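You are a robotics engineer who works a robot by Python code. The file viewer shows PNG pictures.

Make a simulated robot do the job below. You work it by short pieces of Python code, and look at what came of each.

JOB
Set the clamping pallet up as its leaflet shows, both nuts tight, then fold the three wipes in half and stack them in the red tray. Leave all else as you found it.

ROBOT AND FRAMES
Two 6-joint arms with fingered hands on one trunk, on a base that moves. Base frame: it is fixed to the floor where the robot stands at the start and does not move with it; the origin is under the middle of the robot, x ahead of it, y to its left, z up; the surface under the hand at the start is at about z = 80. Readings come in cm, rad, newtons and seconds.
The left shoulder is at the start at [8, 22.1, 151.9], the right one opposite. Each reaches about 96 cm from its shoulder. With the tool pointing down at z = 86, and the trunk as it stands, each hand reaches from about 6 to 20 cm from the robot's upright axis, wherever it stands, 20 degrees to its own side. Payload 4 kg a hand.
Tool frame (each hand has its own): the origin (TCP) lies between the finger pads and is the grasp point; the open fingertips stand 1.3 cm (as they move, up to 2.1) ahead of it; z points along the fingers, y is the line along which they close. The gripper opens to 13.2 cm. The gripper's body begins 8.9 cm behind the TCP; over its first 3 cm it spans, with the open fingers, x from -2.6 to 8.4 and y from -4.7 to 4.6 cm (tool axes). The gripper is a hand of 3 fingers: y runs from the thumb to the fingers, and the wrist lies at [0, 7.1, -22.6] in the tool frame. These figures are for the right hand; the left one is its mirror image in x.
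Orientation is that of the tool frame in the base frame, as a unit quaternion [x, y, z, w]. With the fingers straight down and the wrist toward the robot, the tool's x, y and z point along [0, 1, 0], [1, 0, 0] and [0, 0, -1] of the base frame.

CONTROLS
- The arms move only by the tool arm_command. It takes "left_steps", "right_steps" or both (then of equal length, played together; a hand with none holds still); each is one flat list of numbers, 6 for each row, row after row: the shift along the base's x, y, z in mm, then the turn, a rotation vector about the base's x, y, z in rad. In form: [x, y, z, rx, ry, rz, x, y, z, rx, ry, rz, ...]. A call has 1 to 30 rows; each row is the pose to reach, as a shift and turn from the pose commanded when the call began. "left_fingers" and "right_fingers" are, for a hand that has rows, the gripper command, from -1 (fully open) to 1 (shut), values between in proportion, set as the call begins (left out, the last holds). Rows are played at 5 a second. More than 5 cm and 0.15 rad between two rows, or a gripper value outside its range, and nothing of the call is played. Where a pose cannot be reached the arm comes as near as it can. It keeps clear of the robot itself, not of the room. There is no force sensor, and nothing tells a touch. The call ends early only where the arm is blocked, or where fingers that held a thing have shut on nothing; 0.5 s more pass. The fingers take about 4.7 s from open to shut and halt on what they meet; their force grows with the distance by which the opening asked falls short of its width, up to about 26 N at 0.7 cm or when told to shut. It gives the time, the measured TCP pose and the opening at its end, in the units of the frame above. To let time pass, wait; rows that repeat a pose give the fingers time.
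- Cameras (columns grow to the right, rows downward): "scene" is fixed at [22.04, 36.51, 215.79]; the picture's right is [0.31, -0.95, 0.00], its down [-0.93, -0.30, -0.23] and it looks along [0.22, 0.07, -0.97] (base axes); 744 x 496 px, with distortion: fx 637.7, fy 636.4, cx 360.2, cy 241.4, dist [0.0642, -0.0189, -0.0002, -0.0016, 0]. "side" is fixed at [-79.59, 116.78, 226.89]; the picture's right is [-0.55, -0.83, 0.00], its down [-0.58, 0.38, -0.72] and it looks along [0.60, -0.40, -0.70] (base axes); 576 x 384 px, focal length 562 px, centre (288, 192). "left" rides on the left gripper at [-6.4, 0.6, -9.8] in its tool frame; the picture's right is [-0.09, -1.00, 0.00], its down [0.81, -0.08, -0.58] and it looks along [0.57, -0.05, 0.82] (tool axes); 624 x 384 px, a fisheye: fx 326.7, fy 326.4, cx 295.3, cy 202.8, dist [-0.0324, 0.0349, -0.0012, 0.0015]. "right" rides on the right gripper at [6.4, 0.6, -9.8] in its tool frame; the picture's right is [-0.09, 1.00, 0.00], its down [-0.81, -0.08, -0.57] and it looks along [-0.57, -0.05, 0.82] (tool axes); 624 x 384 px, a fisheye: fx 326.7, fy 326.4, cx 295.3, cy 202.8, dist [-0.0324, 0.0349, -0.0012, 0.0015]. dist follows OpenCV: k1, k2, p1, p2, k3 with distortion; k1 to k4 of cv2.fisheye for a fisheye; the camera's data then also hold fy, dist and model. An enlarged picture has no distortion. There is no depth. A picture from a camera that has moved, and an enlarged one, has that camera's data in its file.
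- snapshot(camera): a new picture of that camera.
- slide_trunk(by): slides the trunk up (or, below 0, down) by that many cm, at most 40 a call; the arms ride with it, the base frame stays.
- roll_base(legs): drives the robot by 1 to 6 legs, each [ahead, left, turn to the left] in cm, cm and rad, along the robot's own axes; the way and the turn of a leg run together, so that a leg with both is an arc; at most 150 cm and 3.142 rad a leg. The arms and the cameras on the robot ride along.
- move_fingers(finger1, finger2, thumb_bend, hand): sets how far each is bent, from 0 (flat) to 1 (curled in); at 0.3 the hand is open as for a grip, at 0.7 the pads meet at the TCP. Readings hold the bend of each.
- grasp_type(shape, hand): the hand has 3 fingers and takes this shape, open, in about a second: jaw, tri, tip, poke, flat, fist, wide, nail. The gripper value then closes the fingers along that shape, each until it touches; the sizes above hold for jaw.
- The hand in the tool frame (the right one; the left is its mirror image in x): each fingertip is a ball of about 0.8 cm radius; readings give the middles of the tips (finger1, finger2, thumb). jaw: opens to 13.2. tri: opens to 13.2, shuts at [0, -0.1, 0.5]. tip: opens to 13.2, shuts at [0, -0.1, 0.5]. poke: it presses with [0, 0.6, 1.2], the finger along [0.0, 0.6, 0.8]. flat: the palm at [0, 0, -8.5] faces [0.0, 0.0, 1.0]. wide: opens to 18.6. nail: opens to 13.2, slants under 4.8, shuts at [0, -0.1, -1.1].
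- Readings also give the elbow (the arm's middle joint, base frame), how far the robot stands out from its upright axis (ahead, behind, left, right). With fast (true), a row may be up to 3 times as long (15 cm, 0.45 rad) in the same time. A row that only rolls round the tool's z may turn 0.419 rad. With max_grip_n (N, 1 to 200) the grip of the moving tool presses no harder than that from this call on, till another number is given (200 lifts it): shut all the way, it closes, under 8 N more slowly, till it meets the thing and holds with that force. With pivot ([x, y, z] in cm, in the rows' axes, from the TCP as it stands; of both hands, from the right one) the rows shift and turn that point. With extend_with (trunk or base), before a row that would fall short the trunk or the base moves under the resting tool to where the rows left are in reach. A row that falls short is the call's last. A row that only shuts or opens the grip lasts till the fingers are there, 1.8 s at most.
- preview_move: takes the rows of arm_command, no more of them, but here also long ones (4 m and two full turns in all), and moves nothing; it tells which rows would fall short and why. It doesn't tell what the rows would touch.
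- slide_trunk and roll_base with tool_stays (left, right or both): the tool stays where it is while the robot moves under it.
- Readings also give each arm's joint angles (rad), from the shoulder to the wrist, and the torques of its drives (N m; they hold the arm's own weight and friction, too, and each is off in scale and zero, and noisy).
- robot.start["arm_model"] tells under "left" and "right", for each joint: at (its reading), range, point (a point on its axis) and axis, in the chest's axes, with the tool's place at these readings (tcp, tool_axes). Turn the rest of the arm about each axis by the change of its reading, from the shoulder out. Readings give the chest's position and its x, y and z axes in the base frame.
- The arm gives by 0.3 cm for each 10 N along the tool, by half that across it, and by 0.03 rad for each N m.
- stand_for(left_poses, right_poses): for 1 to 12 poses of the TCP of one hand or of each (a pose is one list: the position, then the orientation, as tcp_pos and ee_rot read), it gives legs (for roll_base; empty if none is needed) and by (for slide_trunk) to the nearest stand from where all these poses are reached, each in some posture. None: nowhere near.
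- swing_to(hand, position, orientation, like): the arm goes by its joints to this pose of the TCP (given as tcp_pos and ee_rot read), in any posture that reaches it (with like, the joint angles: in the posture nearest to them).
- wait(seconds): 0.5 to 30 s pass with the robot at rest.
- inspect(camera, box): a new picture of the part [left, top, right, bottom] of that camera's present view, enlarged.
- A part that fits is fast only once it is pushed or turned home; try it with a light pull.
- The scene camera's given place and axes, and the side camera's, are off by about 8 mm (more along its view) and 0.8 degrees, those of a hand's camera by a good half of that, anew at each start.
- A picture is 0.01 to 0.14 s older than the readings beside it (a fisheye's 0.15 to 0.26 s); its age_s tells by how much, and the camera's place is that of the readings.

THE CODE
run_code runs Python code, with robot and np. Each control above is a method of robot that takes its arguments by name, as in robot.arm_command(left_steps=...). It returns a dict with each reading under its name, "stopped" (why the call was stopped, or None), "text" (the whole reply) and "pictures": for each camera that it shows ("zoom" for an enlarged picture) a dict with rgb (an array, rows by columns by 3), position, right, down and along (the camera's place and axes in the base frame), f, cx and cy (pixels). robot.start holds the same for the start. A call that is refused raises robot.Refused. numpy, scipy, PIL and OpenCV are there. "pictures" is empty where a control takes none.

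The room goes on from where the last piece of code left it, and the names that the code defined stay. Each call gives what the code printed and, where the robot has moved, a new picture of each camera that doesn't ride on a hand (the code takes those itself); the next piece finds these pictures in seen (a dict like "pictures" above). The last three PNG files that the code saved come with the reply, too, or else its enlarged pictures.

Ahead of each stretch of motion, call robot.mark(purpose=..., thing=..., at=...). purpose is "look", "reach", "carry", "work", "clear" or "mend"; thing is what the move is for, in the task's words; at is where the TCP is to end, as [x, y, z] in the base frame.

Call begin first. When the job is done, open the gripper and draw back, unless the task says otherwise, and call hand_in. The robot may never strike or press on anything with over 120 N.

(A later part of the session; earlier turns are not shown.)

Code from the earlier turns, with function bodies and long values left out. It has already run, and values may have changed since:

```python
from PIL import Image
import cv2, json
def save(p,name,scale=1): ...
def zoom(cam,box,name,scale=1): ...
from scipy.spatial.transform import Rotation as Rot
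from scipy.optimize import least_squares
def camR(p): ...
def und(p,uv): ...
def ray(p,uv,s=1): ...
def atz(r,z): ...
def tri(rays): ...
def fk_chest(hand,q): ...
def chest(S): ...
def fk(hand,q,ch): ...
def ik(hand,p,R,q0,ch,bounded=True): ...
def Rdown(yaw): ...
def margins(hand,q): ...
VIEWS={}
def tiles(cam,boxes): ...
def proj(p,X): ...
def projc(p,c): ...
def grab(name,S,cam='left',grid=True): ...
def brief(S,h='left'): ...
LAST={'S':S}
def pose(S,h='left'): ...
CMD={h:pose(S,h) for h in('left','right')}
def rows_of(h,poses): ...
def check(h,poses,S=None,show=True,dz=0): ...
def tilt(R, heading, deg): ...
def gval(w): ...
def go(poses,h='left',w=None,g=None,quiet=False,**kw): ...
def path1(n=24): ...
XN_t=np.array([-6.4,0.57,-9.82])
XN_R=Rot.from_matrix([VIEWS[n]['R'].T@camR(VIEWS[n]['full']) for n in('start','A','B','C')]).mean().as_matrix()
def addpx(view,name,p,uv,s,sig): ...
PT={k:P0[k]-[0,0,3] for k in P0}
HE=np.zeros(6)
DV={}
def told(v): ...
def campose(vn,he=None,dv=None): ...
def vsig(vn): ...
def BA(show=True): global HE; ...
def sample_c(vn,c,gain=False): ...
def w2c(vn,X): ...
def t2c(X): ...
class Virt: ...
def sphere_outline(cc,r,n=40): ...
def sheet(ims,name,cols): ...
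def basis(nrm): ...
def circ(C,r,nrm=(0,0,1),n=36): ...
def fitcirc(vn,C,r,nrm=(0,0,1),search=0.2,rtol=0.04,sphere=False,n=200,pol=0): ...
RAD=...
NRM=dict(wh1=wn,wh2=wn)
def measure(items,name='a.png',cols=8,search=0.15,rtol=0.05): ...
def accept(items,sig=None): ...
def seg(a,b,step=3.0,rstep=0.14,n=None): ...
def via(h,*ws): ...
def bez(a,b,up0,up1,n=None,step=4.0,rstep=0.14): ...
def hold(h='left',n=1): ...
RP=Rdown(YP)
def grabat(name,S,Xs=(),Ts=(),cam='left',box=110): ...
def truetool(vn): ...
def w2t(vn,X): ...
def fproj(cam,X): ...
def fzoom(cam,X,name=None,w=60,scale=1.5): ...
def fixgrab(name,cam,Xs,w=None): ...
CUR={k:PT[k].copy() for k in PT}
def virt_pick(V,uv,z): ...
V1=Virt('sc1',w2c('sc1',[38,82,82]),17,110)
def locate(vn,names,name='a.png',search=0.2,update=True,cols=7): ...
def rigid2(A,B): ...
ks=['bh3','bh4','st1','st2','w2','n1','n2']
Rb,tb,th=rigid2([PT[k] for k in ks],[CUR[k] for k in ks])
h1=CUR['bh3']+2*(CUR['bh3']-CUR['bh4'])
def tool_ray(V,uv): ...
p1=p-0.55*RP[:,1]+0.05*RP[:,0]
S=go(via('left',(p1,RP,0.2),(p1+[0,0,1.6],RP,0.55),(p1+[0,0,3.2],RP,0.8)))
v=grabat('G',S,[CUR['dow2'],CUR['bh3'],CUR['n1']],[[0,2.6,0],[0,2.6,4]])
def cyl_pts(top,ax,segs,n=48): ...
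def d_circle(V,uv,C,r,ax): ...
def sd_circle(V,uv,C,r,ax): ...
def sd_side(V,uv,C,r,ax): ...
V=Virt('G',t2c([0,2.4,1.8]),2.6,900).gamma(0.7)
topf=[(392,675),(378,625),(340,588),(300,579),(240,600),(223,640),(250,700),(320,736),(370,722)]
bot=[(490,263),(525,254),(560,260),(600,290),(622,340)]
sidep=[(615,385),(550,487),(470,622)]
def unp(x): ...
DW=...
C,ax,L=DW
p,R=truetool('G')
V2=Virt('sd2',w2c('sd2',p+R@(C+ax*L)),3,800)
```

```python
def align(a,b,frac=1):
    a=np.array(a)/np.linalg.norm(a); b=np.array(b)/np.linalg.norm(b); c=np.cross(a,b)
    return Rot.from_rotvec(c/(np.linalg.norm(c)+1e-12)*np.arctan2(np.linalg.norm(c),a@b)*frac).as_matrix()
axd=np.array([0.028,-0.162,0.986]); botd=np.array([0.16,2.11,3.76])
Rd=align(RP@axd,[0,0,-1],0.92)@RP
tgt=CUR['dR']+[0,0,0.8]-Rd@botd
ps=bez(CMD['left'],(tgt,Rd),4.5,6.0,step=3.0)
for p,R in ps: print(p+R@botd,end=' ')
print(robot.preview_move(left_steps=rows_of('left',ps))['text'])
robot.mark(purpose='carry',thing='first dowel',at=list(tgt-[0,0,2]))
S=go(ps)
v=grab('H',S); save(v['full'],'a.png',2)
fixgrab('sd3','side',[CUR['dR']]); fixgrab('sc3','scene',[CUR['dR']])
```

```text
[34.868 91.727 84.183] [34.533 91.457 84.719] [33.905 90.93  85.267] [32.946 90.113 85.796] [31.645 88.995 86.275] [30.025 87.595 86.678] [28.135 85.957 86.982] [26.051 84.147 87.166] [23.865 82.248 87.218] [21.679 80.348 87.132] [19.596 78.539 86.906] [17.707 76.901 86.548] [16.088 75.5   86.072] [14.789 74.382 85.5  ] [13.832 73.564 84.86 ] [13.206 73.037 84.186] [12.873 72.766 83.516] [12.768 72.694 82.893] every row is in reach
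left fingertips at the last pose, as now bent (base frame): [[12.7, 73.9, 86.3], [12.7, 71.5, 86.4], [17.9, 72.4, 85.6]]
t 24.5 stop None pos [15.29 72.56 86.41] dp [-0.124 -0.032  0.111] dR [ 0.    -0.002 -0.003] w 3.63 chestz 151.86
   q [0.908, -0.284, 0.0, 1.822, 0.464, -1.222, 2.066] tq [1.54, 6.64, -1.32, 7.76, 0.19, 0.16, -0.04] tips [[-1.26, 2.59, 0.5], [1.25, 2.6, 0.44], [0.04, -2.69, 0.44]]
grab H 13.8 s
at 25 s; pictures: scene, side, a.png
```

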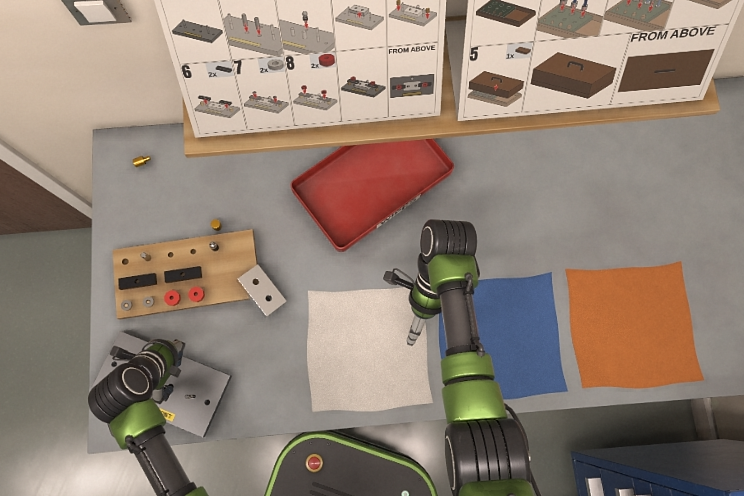

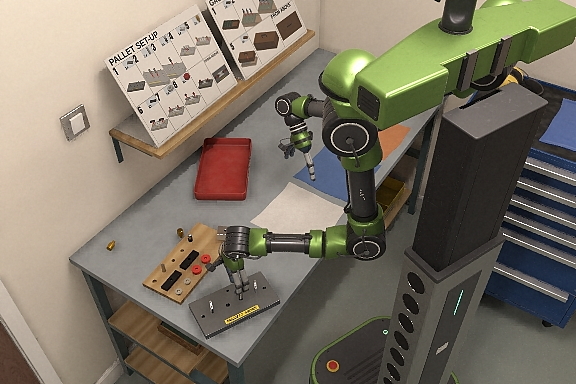

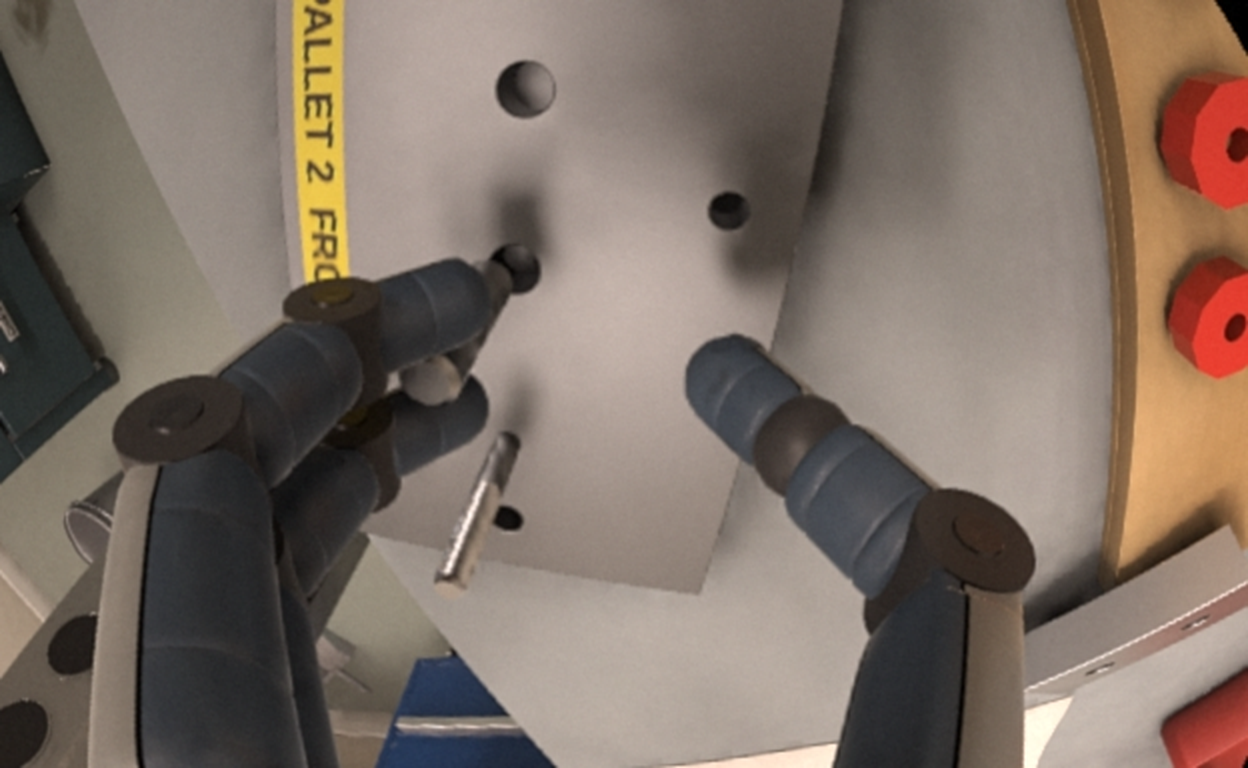

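```python
itH=[('H',k) for k in('dL','dR','hB','hR')]
measure(itH,'c.png',4,search=0.3,rtol=0.03)
V=Virt('H',t2c([0,2.0,2.4]),2.6,900).gamma(0.6); Image.fromarray(V.im).save('a.png')
V2=Virt('sd3',w2c('sd3',CUR['dR']+[0,0,1.5]),3,800).gamma(0.6); Image.fromarray(V2.im).save('b.png')
```

```text
H dL r 0.669 [0.017 0.026 0.   ] | H dR r 0.653 [0.025 0.042 0.   ] | H hB r 0.468 [-0.032  0.048  0.   ] | H hR r 0.530 [0.026 0.136 0.   ] |
at 25 s; pictures: c.png, a.png, b.png
```

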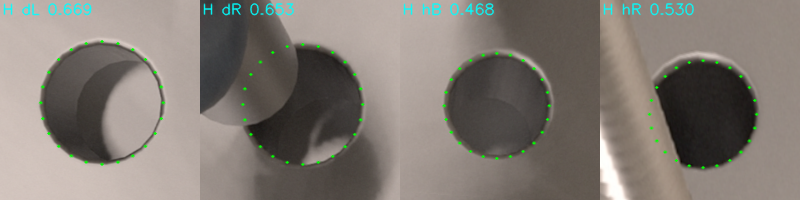

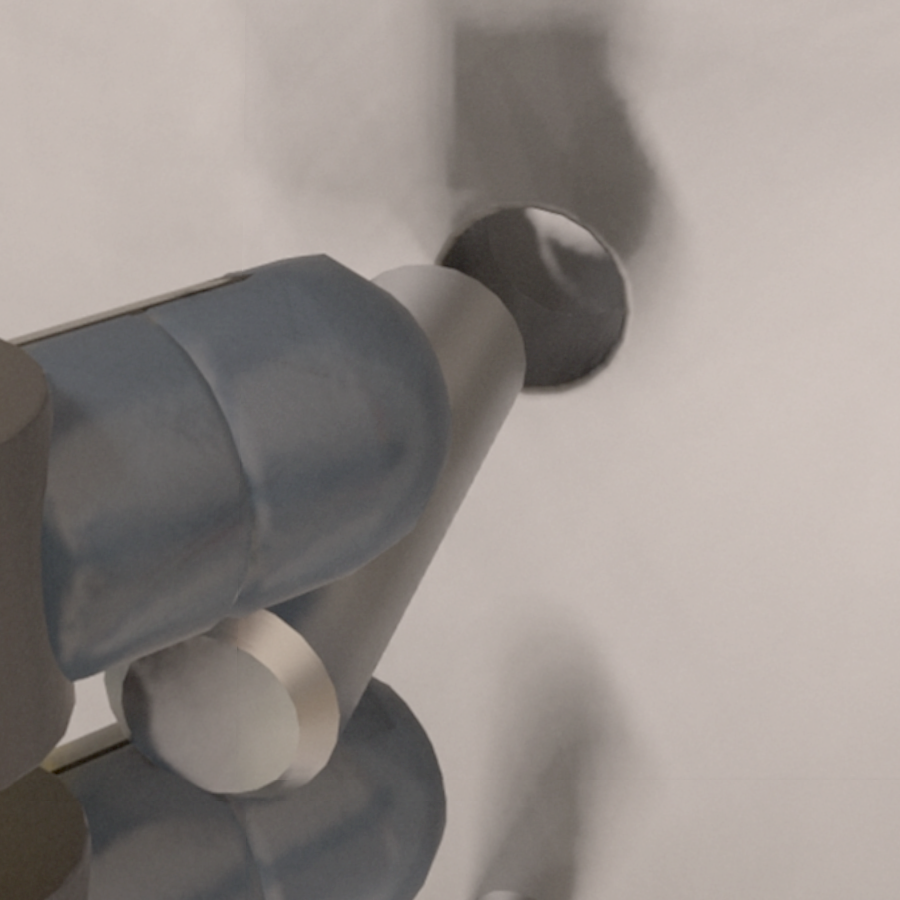

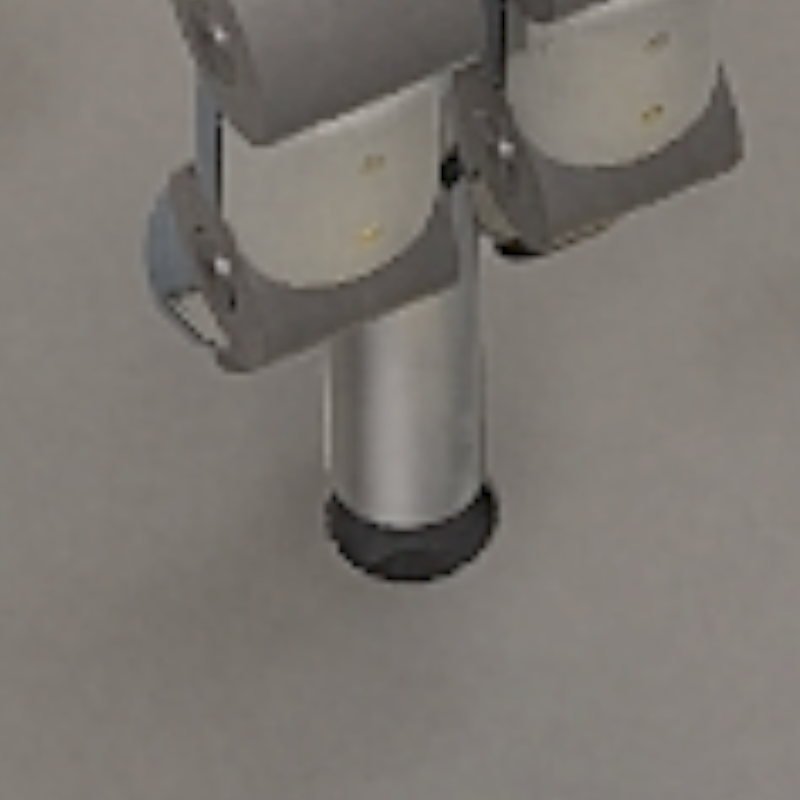

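```python
accept([k for k in itH if k[1]!='hR']); accept([('H','hR')],0.003); BA(False)
for k in('dL','dR','hB','hR','hL','sL','sR'): CUR[k]=PT[k].copy()
print(DV['H'][:3],DV['H'][3:]*1000,{k:CUR[k] for k in('dL','dR','hB','hR','hL','sL','sR')})
def sync():
    for n,v in VIEWS.items():
        if v['cam'] in('scene','side') and n not in('scene','side'): DV[n]=DV[v['cam']].copy()
sync()
def wray(V,uv): p,R=campose(V.vn); return p,R@V.dirc(uv)
def wcirc(V,uv,C,r,ax):
    out=[]
    for u in uv:
        o,d=wray(V,u); X=o+d*((C-o)@ax)/(d@ax); out.append(np.linalg.norm(X-C)-r)
    return np.array(out)
def wside(V,uv,C,r,ax):
    out=[]
    for u in uv:
        o,d=wray(V,u); n=np.cross(d,ax); n/=np.linalg.norm(n); out.append(abs((C-o)@n)-r)
    return np.array(out)
def upax(a,b): v=np.array([a,b,1.]); return v/np.linalg.norm(v)
def f(x):
    B=x[:3]; ax=upax(x[3],x[4]); L=x[5]
    return np.r_[wcirc(V,[(375,279),(420,264),(465,274),(505,303),(525,365)],B+0.15*ax,.6,ax)/.008,wside(V,[(515,410),(440,545),(360,700)],B,.6,ax)/.012,
      wcirc(V,[(299,730),(280,672),(245,643),(205,636),(123,697),(165,770),(225,794),(280,775)],B+L*ax,.453,ax)/.01,
      wcirc(V2,[(335,493),(360,518),(405,530),(455,518),(483,490)],B+0.15*ax,.6,ax)/.03,wside(V2,[(483,350),(486,450),(326,400)],B,.6,ax)/.03]
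s=least_squares(f,np.r_[CUR['dR']+[0,0,.8],0,0,4.2]); print(s.cost,s.x,'offset from hole',s.x[:3]-CUR['dR'],'in tool',w2t('H',s.x[:3]),'top',w2t('H',s.x[:3]+s.x[5]*upax(*s.x[3:5])))
DFIT=s.x.copy()
```

```text
cost 14.1 n 109 HE [ 0.103 -0.044  0.111] [ 1.435  1.317 -0.224] sd [0.028 0.029 0.042] [1.303 1.409 2.007]
bad []
[-0.001 -0.008  0.047] [-0.057  0.041 -0.288] {'dL': array([13.045, 77.087, 82.058]), 'dR': array([12.766, 72.7  , 82.059]), 'hB': array([17.669, 74.586, 82.057]), 'hR': array([12.226, 64.543, 82.058]), 'hL': array([13.569, 85.253, 82.057]), 'sL': array([13.337, 82.246, 87.65 ]), 'sR': array([12.409, 67.509, 87.65 ])}
17.696827354253156 [12.431 72.798 83.067  0.018 -0.037  4.273] offset from hole [-0.335  0.098  1.008] in tool [-0.04   2.239  3.773] top [-0.006  2.791 -0.464]
at 25 s; pictures: none, as the robot has not moved
```

```python
p=CMD['left'][0]; p1=p+[0.335,-0.09,-0.3]
S=go(via('left',(p1,Rd,0.25),(p1-[0,0,2.0],Rd,0.34)))
v=grabat('I',S,[CUR['dR'],CUR['dL'],CUR['hB']],[[0,2.6,0]]); 
V=Virt('I',t2c([0,2.0,1.6]),2.6,900).gamma(0.6); Image.fromarray(V.im).save('a.png')
fixgrab('sd4','side',[CUR['dR']]); V2=Virt('sd4',w2c('sd4',CUR['dR']+[0,0,1.5]),3,800).gamma(0.6); Image.fromarray(V2.im).save('b.png')
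```

```text
t 26.7 stop None pos [15.66 72.45 84.12] dp [-0.089 -0.052  0.121] dR [ 0.002 -0.    -0.002] w 3.5 chestz 151.86
   q [0.894, -0.271, 0.0, 1.742, 0.473, -1.157, 2.047] tq [0.32, 5.25, -1.29, 7.52, 0.16, 0.11, 0.03] tips [[-1.15, 2.64, 0.63], [1.25, 2.6, 0.44], [0.04, -2.69, 0.44]]
grab I 0.7 s
at 27 s; pictures: scene, side, a.png, b.png
```

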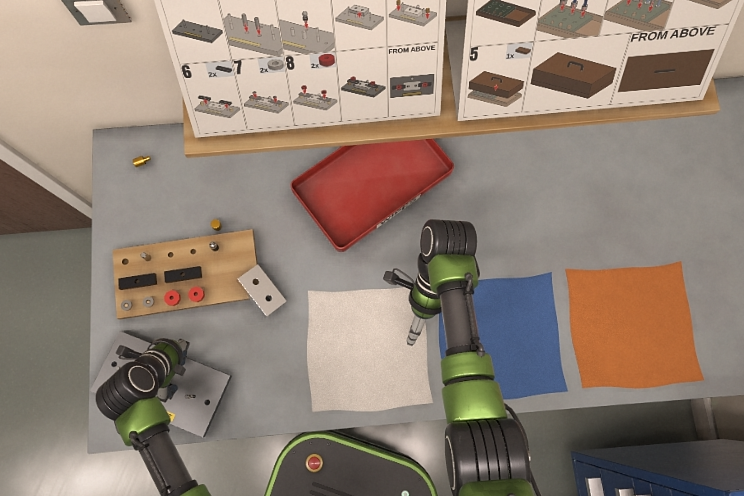

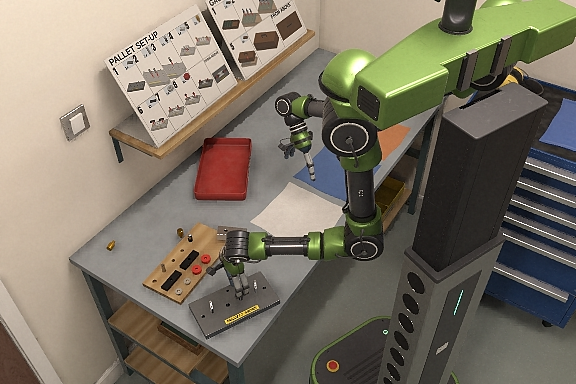

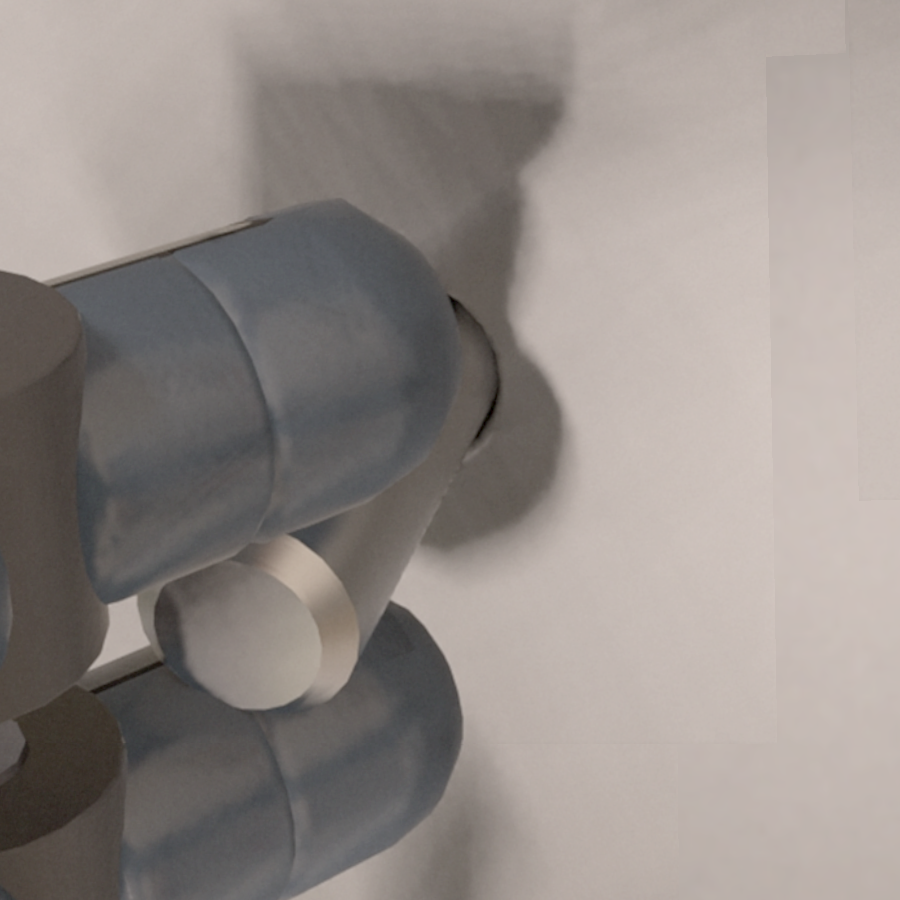

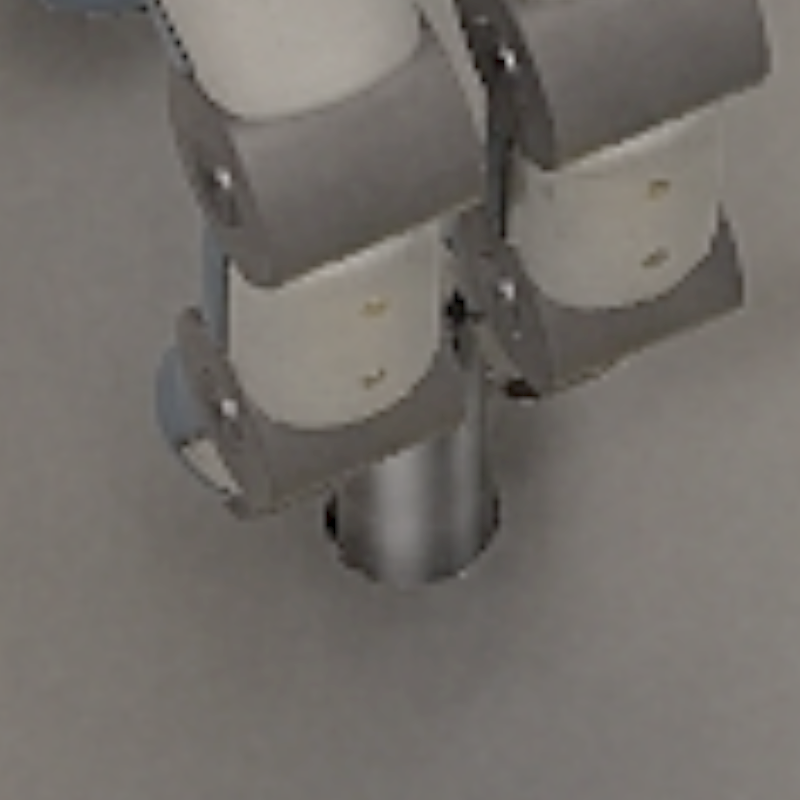

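```python
S=go(via('left',(CMD['left'][0]-[0,0,0.3],Rd,0.15)))
print(S['left_bend'])
robot.mark(purpose='clear',thing='first dowel',at=list(CMD['left'][0]))
b=S['left_bend']; S=robot.move_fingers(finger1=0.51,finger2=0.665,hand='left'); LAST['S']=S; brief(S); print(S['left_bend'])
v=grabat('J',S,[CUR['dR'],CUR['dL'],CUR['hB']],[[0,2.6,0]]); 
V=Virt('J',t2c([0,2.0,1.6]),2.6,900).gamma(0.6); Image.fromarray(V.im).save('a.png')
fixgrab('sd4','side',[CUR['dR']]); V2=Virt('sd4',w2c('sd4',CUR['dR']+[0,0,1.5]),3,800).gamma(0.6); Image.fromarray(V2.im).save('b.png')
```

```text
t 27.3 stop None pos [15.64 72.46 83.99] dp [-0.109 -0.042  0.291] dR [ 0.002 -0.    -0.002] w 3.6 chestz 151.87
   q [0.894, -0.269, 0.0, 1.737, 0.471, -1.155, 2.047] tq [0.36, 5.61, -1.39, 6.44, 0.1, 0.17, 0.02] tips [[-1.12, 2.65, 0.55], [1.25, 2.6, 0.44], [0.04, -2.69, 0.44]]
[0.59, 0.59, 0.59]
t 28.6 stopped None left [15.6, 72.46, 83.87] [-0.681, 0.728, 0.062, -0.041] w 5.28 q [0.897, -0.269, 0.0, 1.733, 0.476, -1.152, 2.04] tq [1.07, 5.22, -1.33, 7.4, 0.05, 0.05, -0.03] tips [[-1.18, 3.96, 0.52], [1.18, 1.87, 0.69], [0.04, -2.69, 0.44]] chest [-12.99, 28.69, 151.86]
[0.51, 0.63, 0.59]
grab J 0.8 s
at 29 s; pictures: scene, side, a.png, b.png
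```

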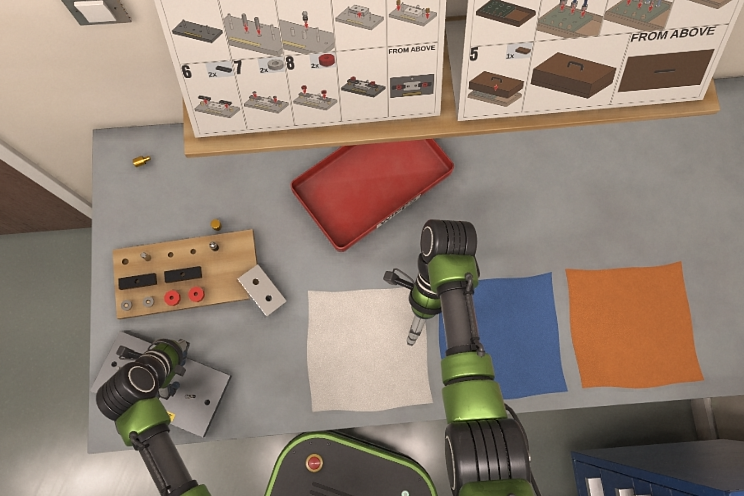

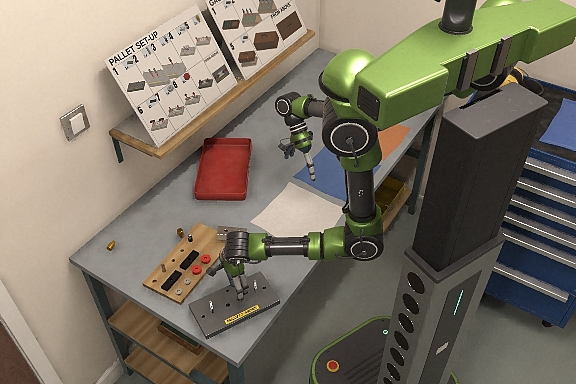

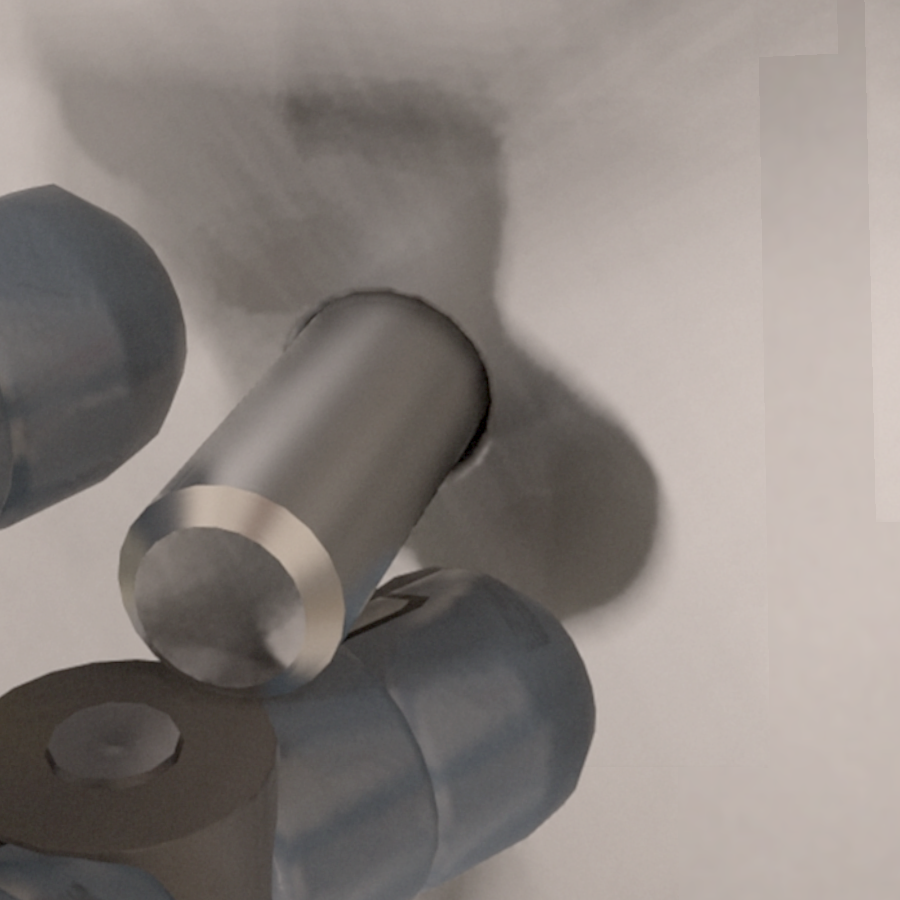

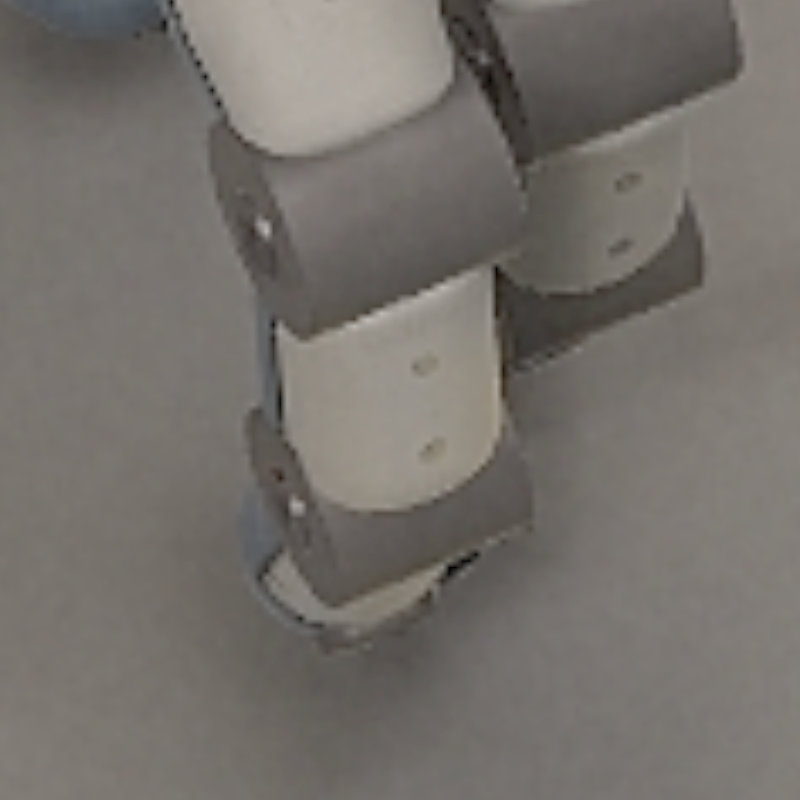

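```python
p=CMD['left'][0]; p1=p+0.42*Rd[:,0]+[0,0,0.1]
hov=CUR['dow2']+[0,0,4.5]
ps=via('left',(p1,Rd,0.25),(p1+[0,0,2.6],Rd,1.3))
ps+=bez(ps[-1],(hov,RP),5,3,step=3.5)
robot.mark(purpose='reach',thing='second dowel',at=list(CUR['dow2']-[0,0,0.5]))
S=go(ps)
S=robot.grasp_type(shape='tri',hand='left'); LAST['S']=S; brief(S); print(S['left_bend'],S['left_shape'])
v=grabat('K',S,[CUR['dow2'],CUR['bh3'],CUR['n1'],CUR['st1']]); save(v['full'],'a.png',2)
fixgrab('sd5','side',[CUR['dR']]); fixgrab('sc5','scene',[CUR['dR']]); 
V2=Virt('sd5',w2c('sd5',CUR['dR']+[0,0,1.5]),3,600).gamma(0.6); V3=Virt('sc5',w2c('sc5',CUR['dR']+[0,0,1.5]),3,600).gamma(0.6); sheet([V2.im,V3.im],'b.png',2)
```

```text
t 32.7 stop None pos [36.17 87.53 89.38] dp [-0.097 -0.014  0.094] dR [-0.006  0.003 -0.001] w 5.25 chestz 151.86
   q [0.826, 0.358, 0.0, 1.152, 0.595, -1.107, 2.087] tq [0.53, 23.81, -1.38, 7.61, 0.26, 0.19, -0.04] tips [[-1.21, 3.89, 0.45], [1.18, 1.87, 0.69], [0.04, -2.69, 0.44]]
t 33.6 stopped None left [36.19, 87.52, 89.39] [-0.683, 0.73, -0.001, -0.002] w 13.1 q [0.826, 0.358, 0.0, 1.152, 0.597, -1.107, 2.087] tq [0.91, 22.96, -1.37, 7.89, 0.2, 0.11, -0.01] tips [[-1.19, 7.24, 0.57], [1.14, 7.26, 0.54], [0.0, -7.34, 0.42]] chest [-12.89, 28.81, 151.86]
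[0.3, 0.31, 0.3] tri
grab K 0.7 s
at 34 s; pictures: scene, side, a.png, b.png
```

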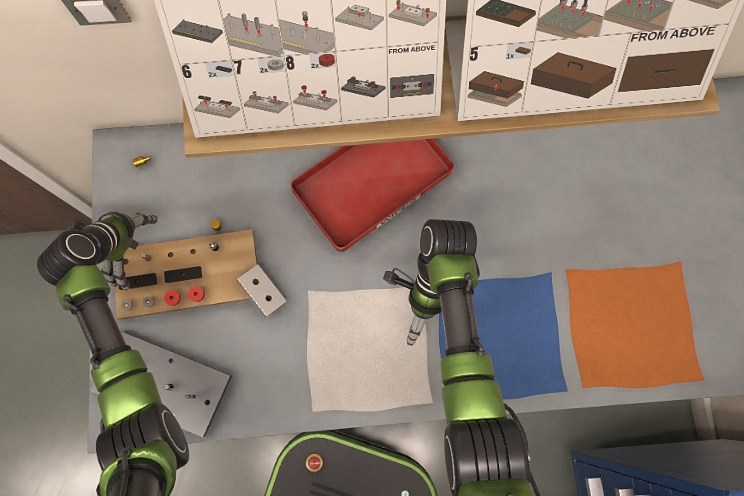

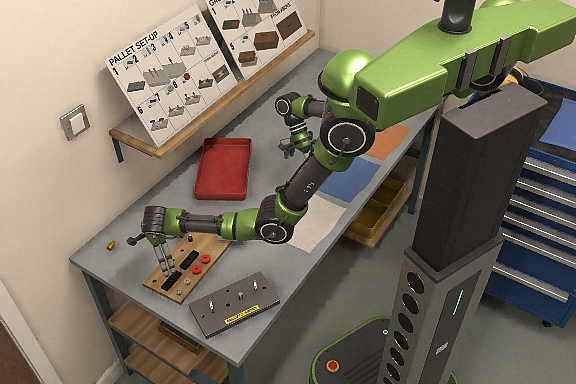

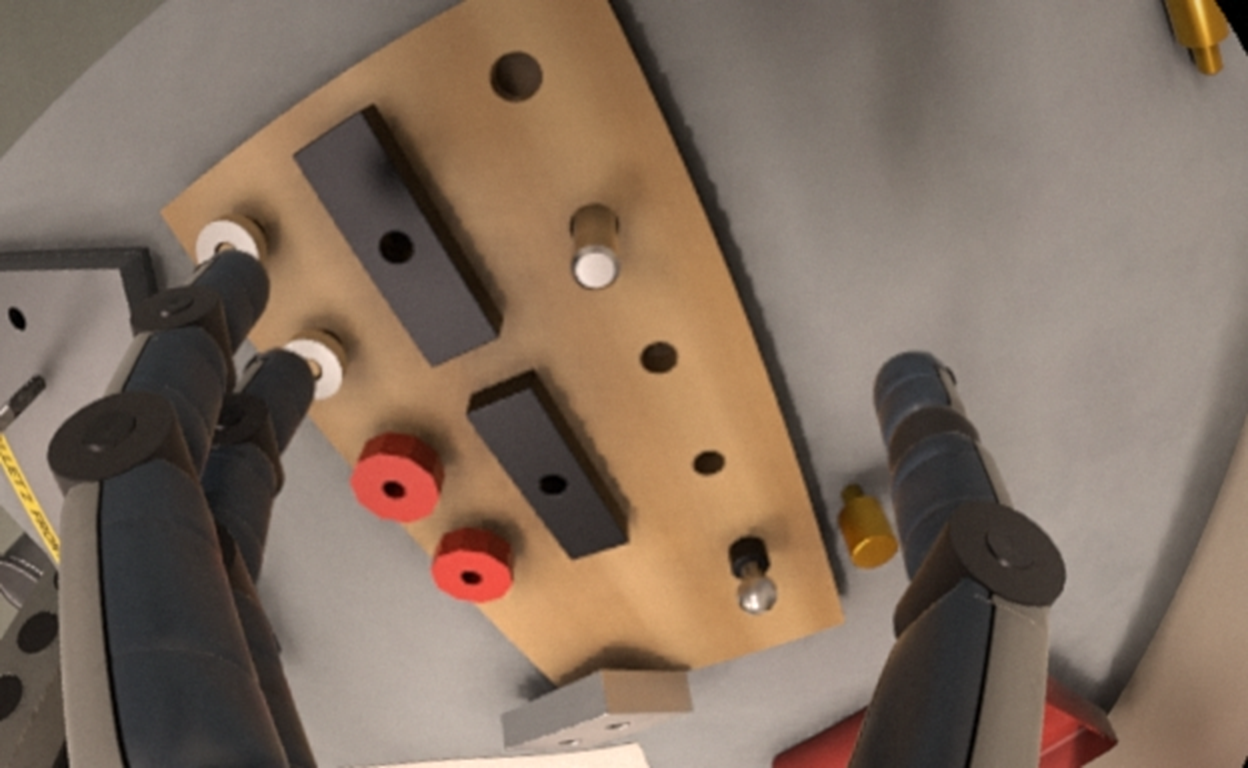

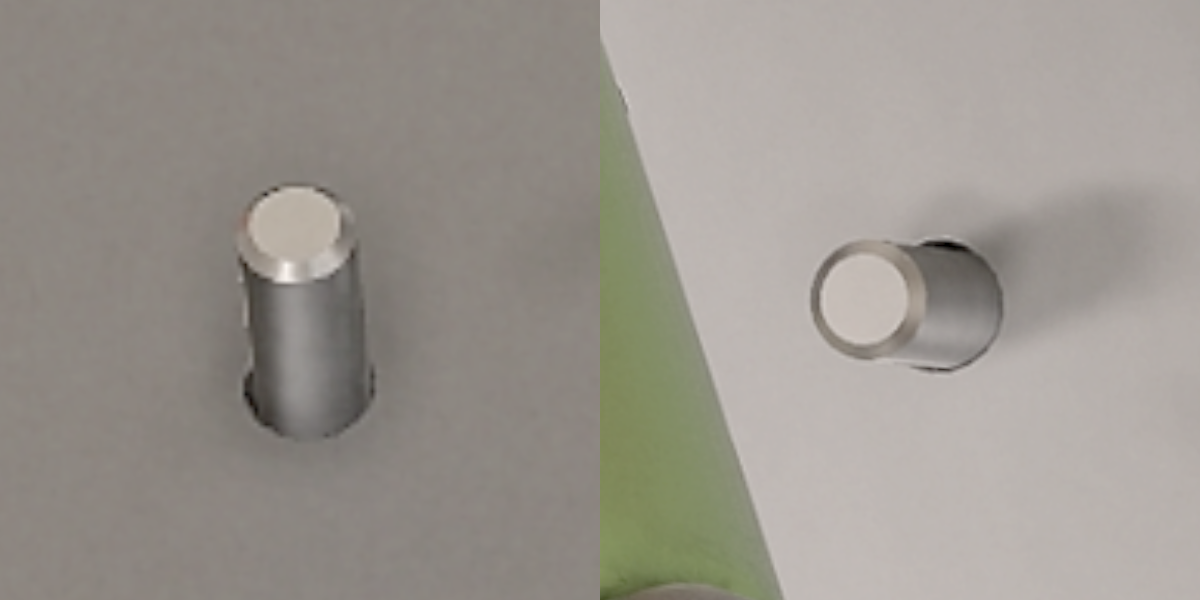

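```python
o=locate('K',['dow2','bh3','n1','st1'],None,update=False)
BIAS=np.array([-0.09,-0.03,0.12])   # reached minus commanded, as seen so far
tgt=CUR['dow2']-0.3*RP[:,1]; tgt[2]=84.3
c=tgt-BIAS
ps=via('left',(c+[0,0,2.8],RP,0.25),(c,RP,0.45)); print(len(ps))
S=go(ps,w=2.1,max_grip_n=5)
v=grabat('L',S,[CUR['dow2'],CUR['bh3'],CUR['n1']]); 
o=locate('L',['dow2'],None,update=False); print('in tool',w2t('L',o['dow2']),S['left_bend'])
V=Virt('L',t2c([0,0,0.8]),2.6,900).gamma(0.7); Image.fromarray(V.im).save('a.png')
```

```text
K dow2 [36.269 87.568 84.786] r 0.449 moved [0.002 0.024 0.   ]
K bh3 [38.41  83.293 81.669] r 0.598 moved [-0.013  0.027  0.   ]
K n1 [29.746 79.032 83.494] r 0.426 moved [-0.003  0.046  0.   ]
K st1 [30.859 87.408 82.873] r 0.516 moved [0.032 0.028 0.   ]
17
t 37.4 stop None pos [36.57 87.57 84.3 ] dp [-0.086  0.015  0.12 ] dR [-0.004  0.002 -0.001] w 1.98 chestz 151.86
   q [0.82, 0.415, 0.0, 0.909, 0.66, -0.955, 1.965] tq [0.65, 23.53, -1.35, 7.25, 0.26, 0.17, -0.05] tips [[-1.25, 1.77, 0.56], [1.24, 1.83, 0.55], [0.04, -1.92, 0.43]]
grab L 0.7 s
L dow2 [36.344 87.622 84.786] r 0.445 moved [0.078 0.078 0.   ]
in tool [-0.114  0.148 -0.497] [0.64, 0.64, 0.64]
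at 37 s; pictures: scene, side, a.png
```

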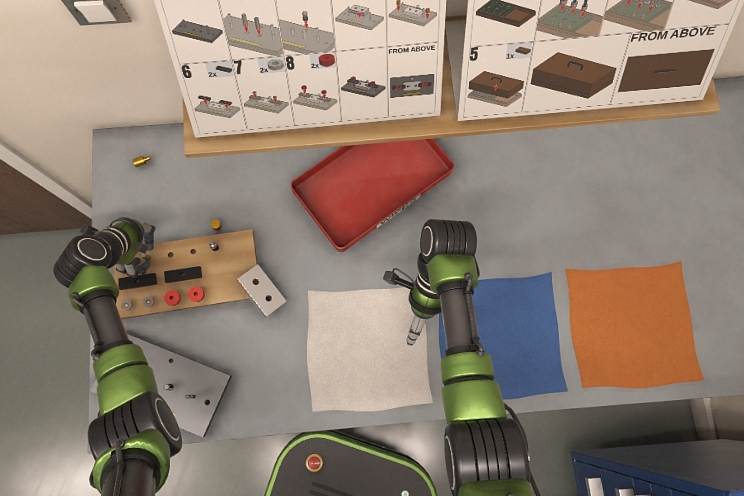

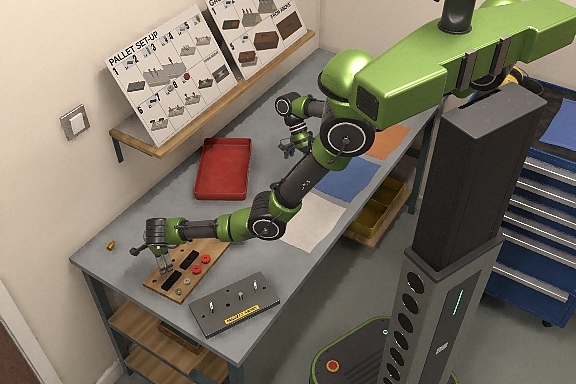

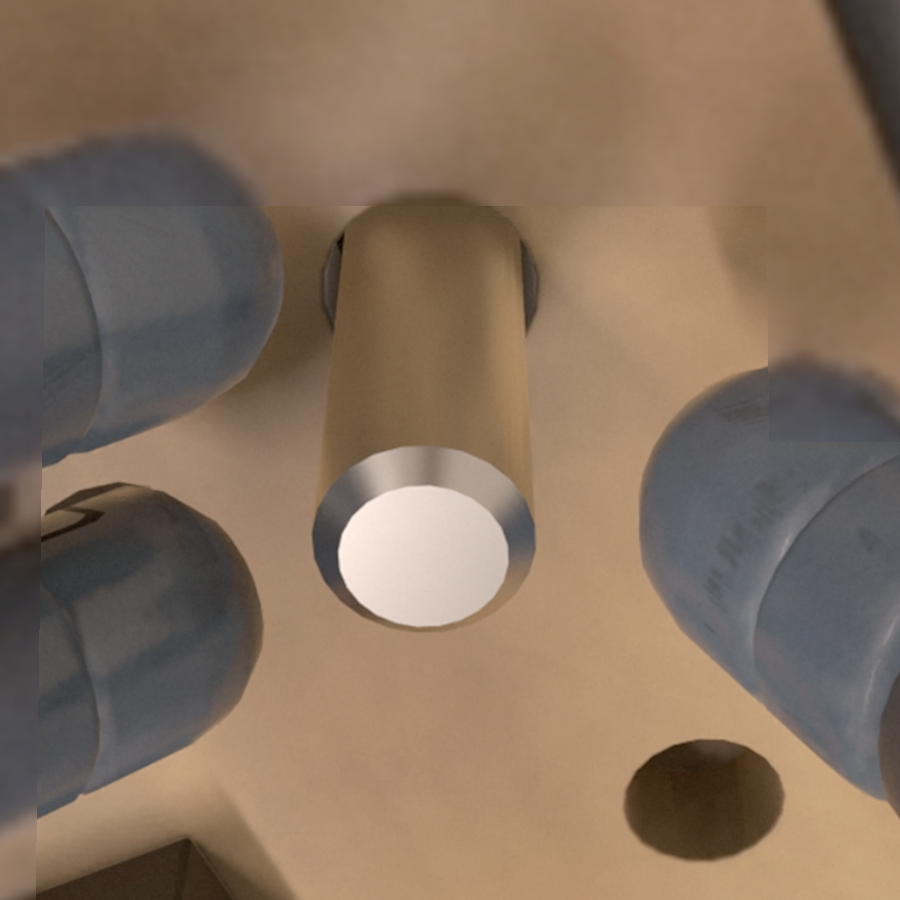

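```python
S=robot.move_fingers(finger1=0.703,finger2=0.703,thumb_bend=0.685,hand='left'); LAST['S']=S; brief(S); print(S['left_bend'])
v=grabat('M',S,[CUR['dow2'],CUR['bh3']],[[0,0,2.5]]); 
V=Virt('M',t2c([0,0,0.8]),2.6,900).gamma(0.7); Image.fromarray(V.im).save('a.png')
print(atz(tool_ray(V,(424,556)),-0.45))
```

```text
t 38.8 stopped None left [36.54, 87.54, 84.28] [-0.683, 0.73, -0.001, -0.002] w 1.19 q [0.82, 0.415, 0.0, 0.911, 0.66, -0.953, 1.965] tq [1.09, 24.11, -1.28, 7.44, 0.19, 0.1, 0.0] tips [[-1.12, 1.14, 0.64], [1.15, 1.2, 0.65], [-0.03, -1.2, 0.37]] chest [-12.88, 28.81, 151.86]
[0.67, 0.67, 0.68]
grab M 0.8 s
[-0.09   0.142 -0.45 ]
at 39 s; pictures: scene, side, a.png
```

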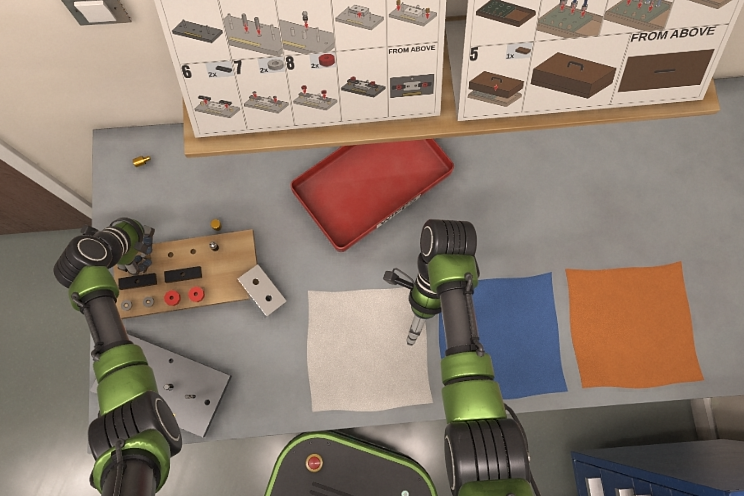

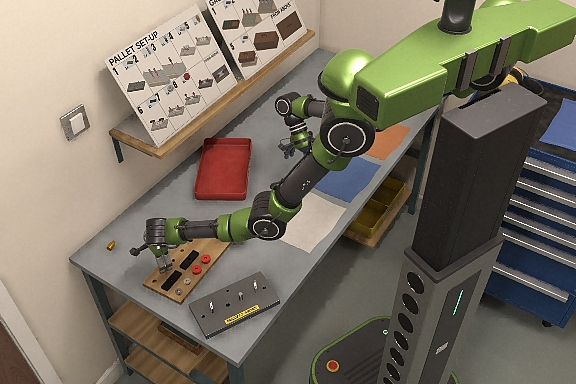

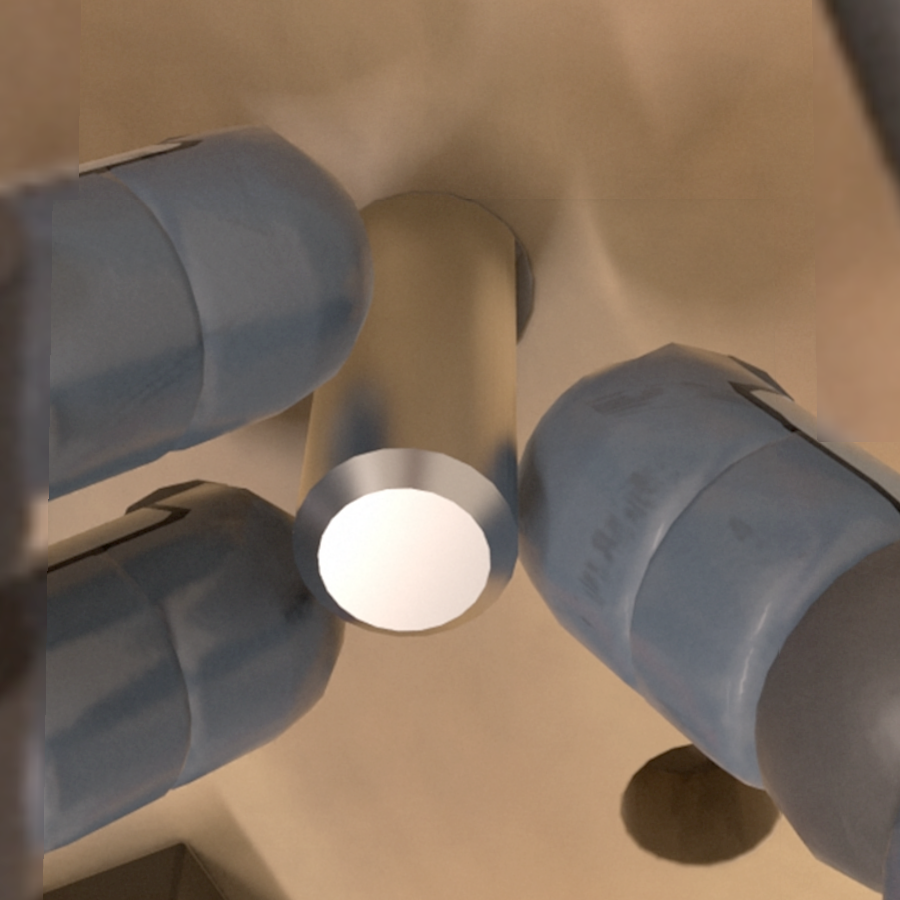

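```python
S=robot.move_fingers(thumb_bend=0.703,hand='left'); LAST['S']=S; brief(S); print(S['left_bend'])
robot.mark(purpose='carry',thing='second dowel',at=list(CUR['dL']+[0.3,0,2.4]))
S=go(via('left',(CMD['left'][0]+[0,0,1.5],RP,0.5),(CMD['left'][0]+[0,0,2.6],RP,1.1)))
v=grabat('N',S,[CUR['bh3']],[[0,0,0],[0,0,3.5]]); 
V=Virt('N',t2c([0,0,1.6]),2.6,900).gamma(0.7); Image.fromarray(V.im).save('a.png')
```

```text
t 39.9 stopped None left [36.54, 87.55, 84.26] [-0.683, 0.73, -0.001, -0.002] w 0.59 q [0.82, 0.415, 0.0, 0.909, 0.66, -0.953, 1.965] tq [0.92, 23.81, -1.35, 7.74, 0.23, 0.08, 0.0] tips [[-1.14, 0.75, 0.5], [1.18, 0.81, 0.43], [-0.02, -0.91, 0.39]] chest [-12.88, 28.82, 151.86]
[0.7, 0.7, 0.7]
t 41.3 stop None pos [36.48 87.5  86.89] dp [-0.176 -0.055  0.11 ] dR [-0.004  0.002 -0.003] w 0.59 chestz 151.86
   q [0.822, 0.382, 0.0, 1.042, 0.621, -1.033, 2.033] tq [0.97, 24.67, -1.25, 7.61, 0.2, 0.11, 0.0] tips [[-1.14, 0.75, 0.5], [1.18, 0.81, 0.43], [-0.02, -0.91, 0.39]]
grab N 0.6 s
at 41 s; pictures: scene, side, a.png
```

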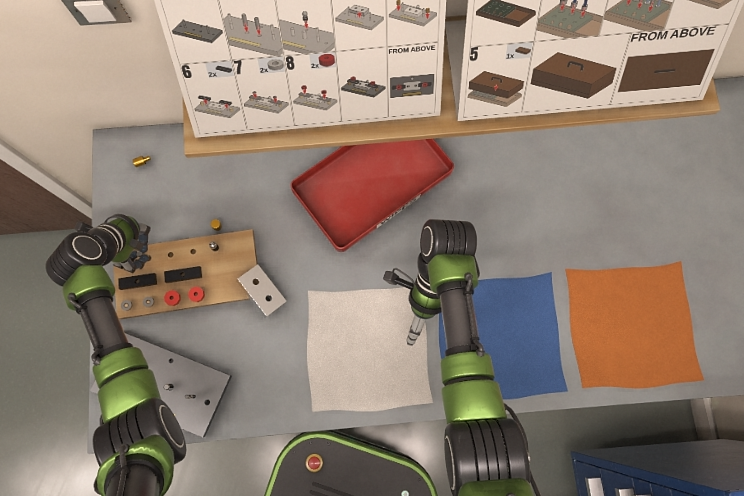

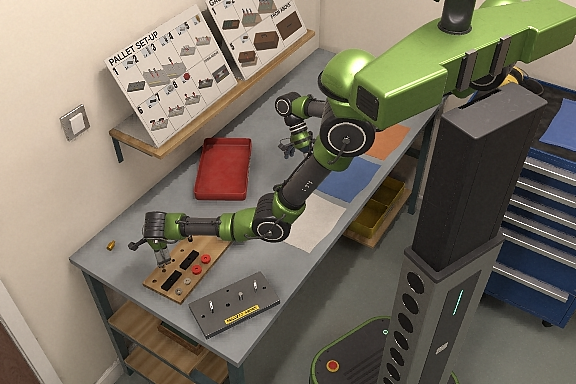

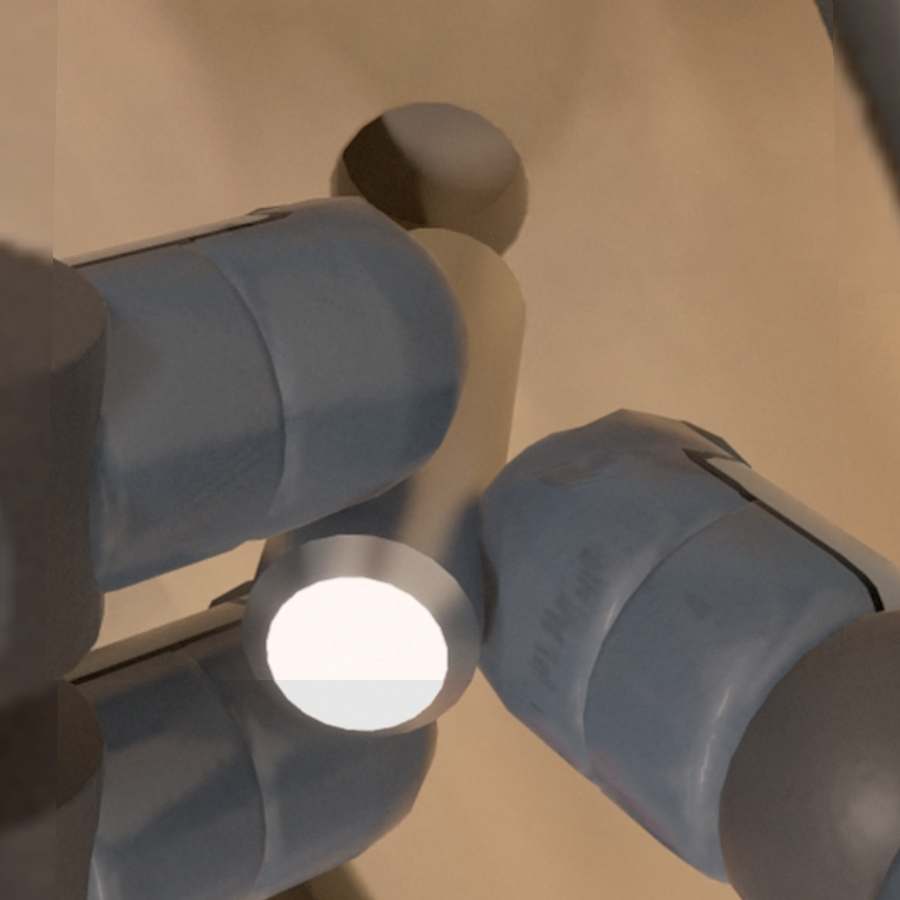

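```python
topf=[(447,660),(420,600),(355,576),(290,600),(266,650),(300,712),(365,731),(425,710)]; bot=[(412,230),(445,228),(485,245),(515,280),(525,315)]; sidep=[(520,360),(508,455)]
def f(x):
    C,ax,L=unp(x)
    return np.r_[sd_circle(V,topf,C,0.453,ax)/0.01,sd_circle(V,bot,C+ax*(L-0.15),0.6,ax)/0.01,sd_side(V,sidep,C,0.6,ax)/0.01,(x[2]+0.5)/0.05,(x[5]-4.27)/0.03]
s=least_squares(f,[0,.55,-0.5,0,-0.15,4.3]); C,ax,L=unp(s.x); print(s.cost,C,ax,L,'bottom',C+ax*L)
axd=ax; botd=C+ax*L
Rd=align(RP@axd,[0,0,-1],0.85)@RP
tgt=CUR['dL']+[0,0,0.8]-Rd@botd-BIAS
ps=bez(CMD['left'],(tgt,Rd),5,7.0,step=3.0)
for p,R in ps: print(p+R@botd,end=' ')
S=go(ps)
v=grabat('O',S,[CUR['dL'],CUR['hB'],CUR['hR'],CUR['dR']+[0,0,2.8],CUR['sR']],[[0,0,0],[0,0,3.5]]); save(v['full'],'c.png',2)
fixgrab('sd6','side',[CUR['dL']])
V=Virt('O',t2c([0,0,2.2]),2.6,900).gamma(0.6); Image.fromarray(V.im).save('a.png')
V2=Virt('sd6',w2c('sd6',CUR['dL']+[0,0,1.5]),3,800).gamma(0.6); Image.fromarray(V2.im).save('b.png')
```

```text
2.7460522973259014 [ 0.015  0.454 -0.527] [ 0.018 -0.084  0.996] 4.272726228565597 bottom [0.09  0.093 3.729]
[36.427 87.42  83.663] [35.979 87.228 84.345] [35.121 86.853 85.052] [33.808 86.274 85.738] [32.046 85.493 86.355] [29.89  84.536 86.861] [27.445 83.45  87.217] [24.846 82.294 87.392] [22.247 81.138 87.365] [19.802 80.052 87.13 ] [17.647 79.095 86.691] [15.884 78.314 86.072] [14.571 77.735 85.309] [13.713 77.36  84.455] [13.265 77.168 83.573] [13.135 77.117 82.738] t 44.9 stop None pos [13.38 77.07 86.58] dp [-0.117 -0.059  0.128] dR [-0.    -0.    -0.001] w 0.59 chestz 151.86
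   q [1.108, -0.227, 0.0, 1.768, 0.592, -1.306, 1.869] tq [1.38, 6.92, -1.31, 7.6, 0.27, 0.12, -0.05] tips [[-1.14, 0.75, 0.5], [1.18, 0.81, 0.43], [-0.02, -0.91, 0.39]]
grab O 0.6 s
at 45 s; pictures: scene, side, c.png, a.png, b.png
```

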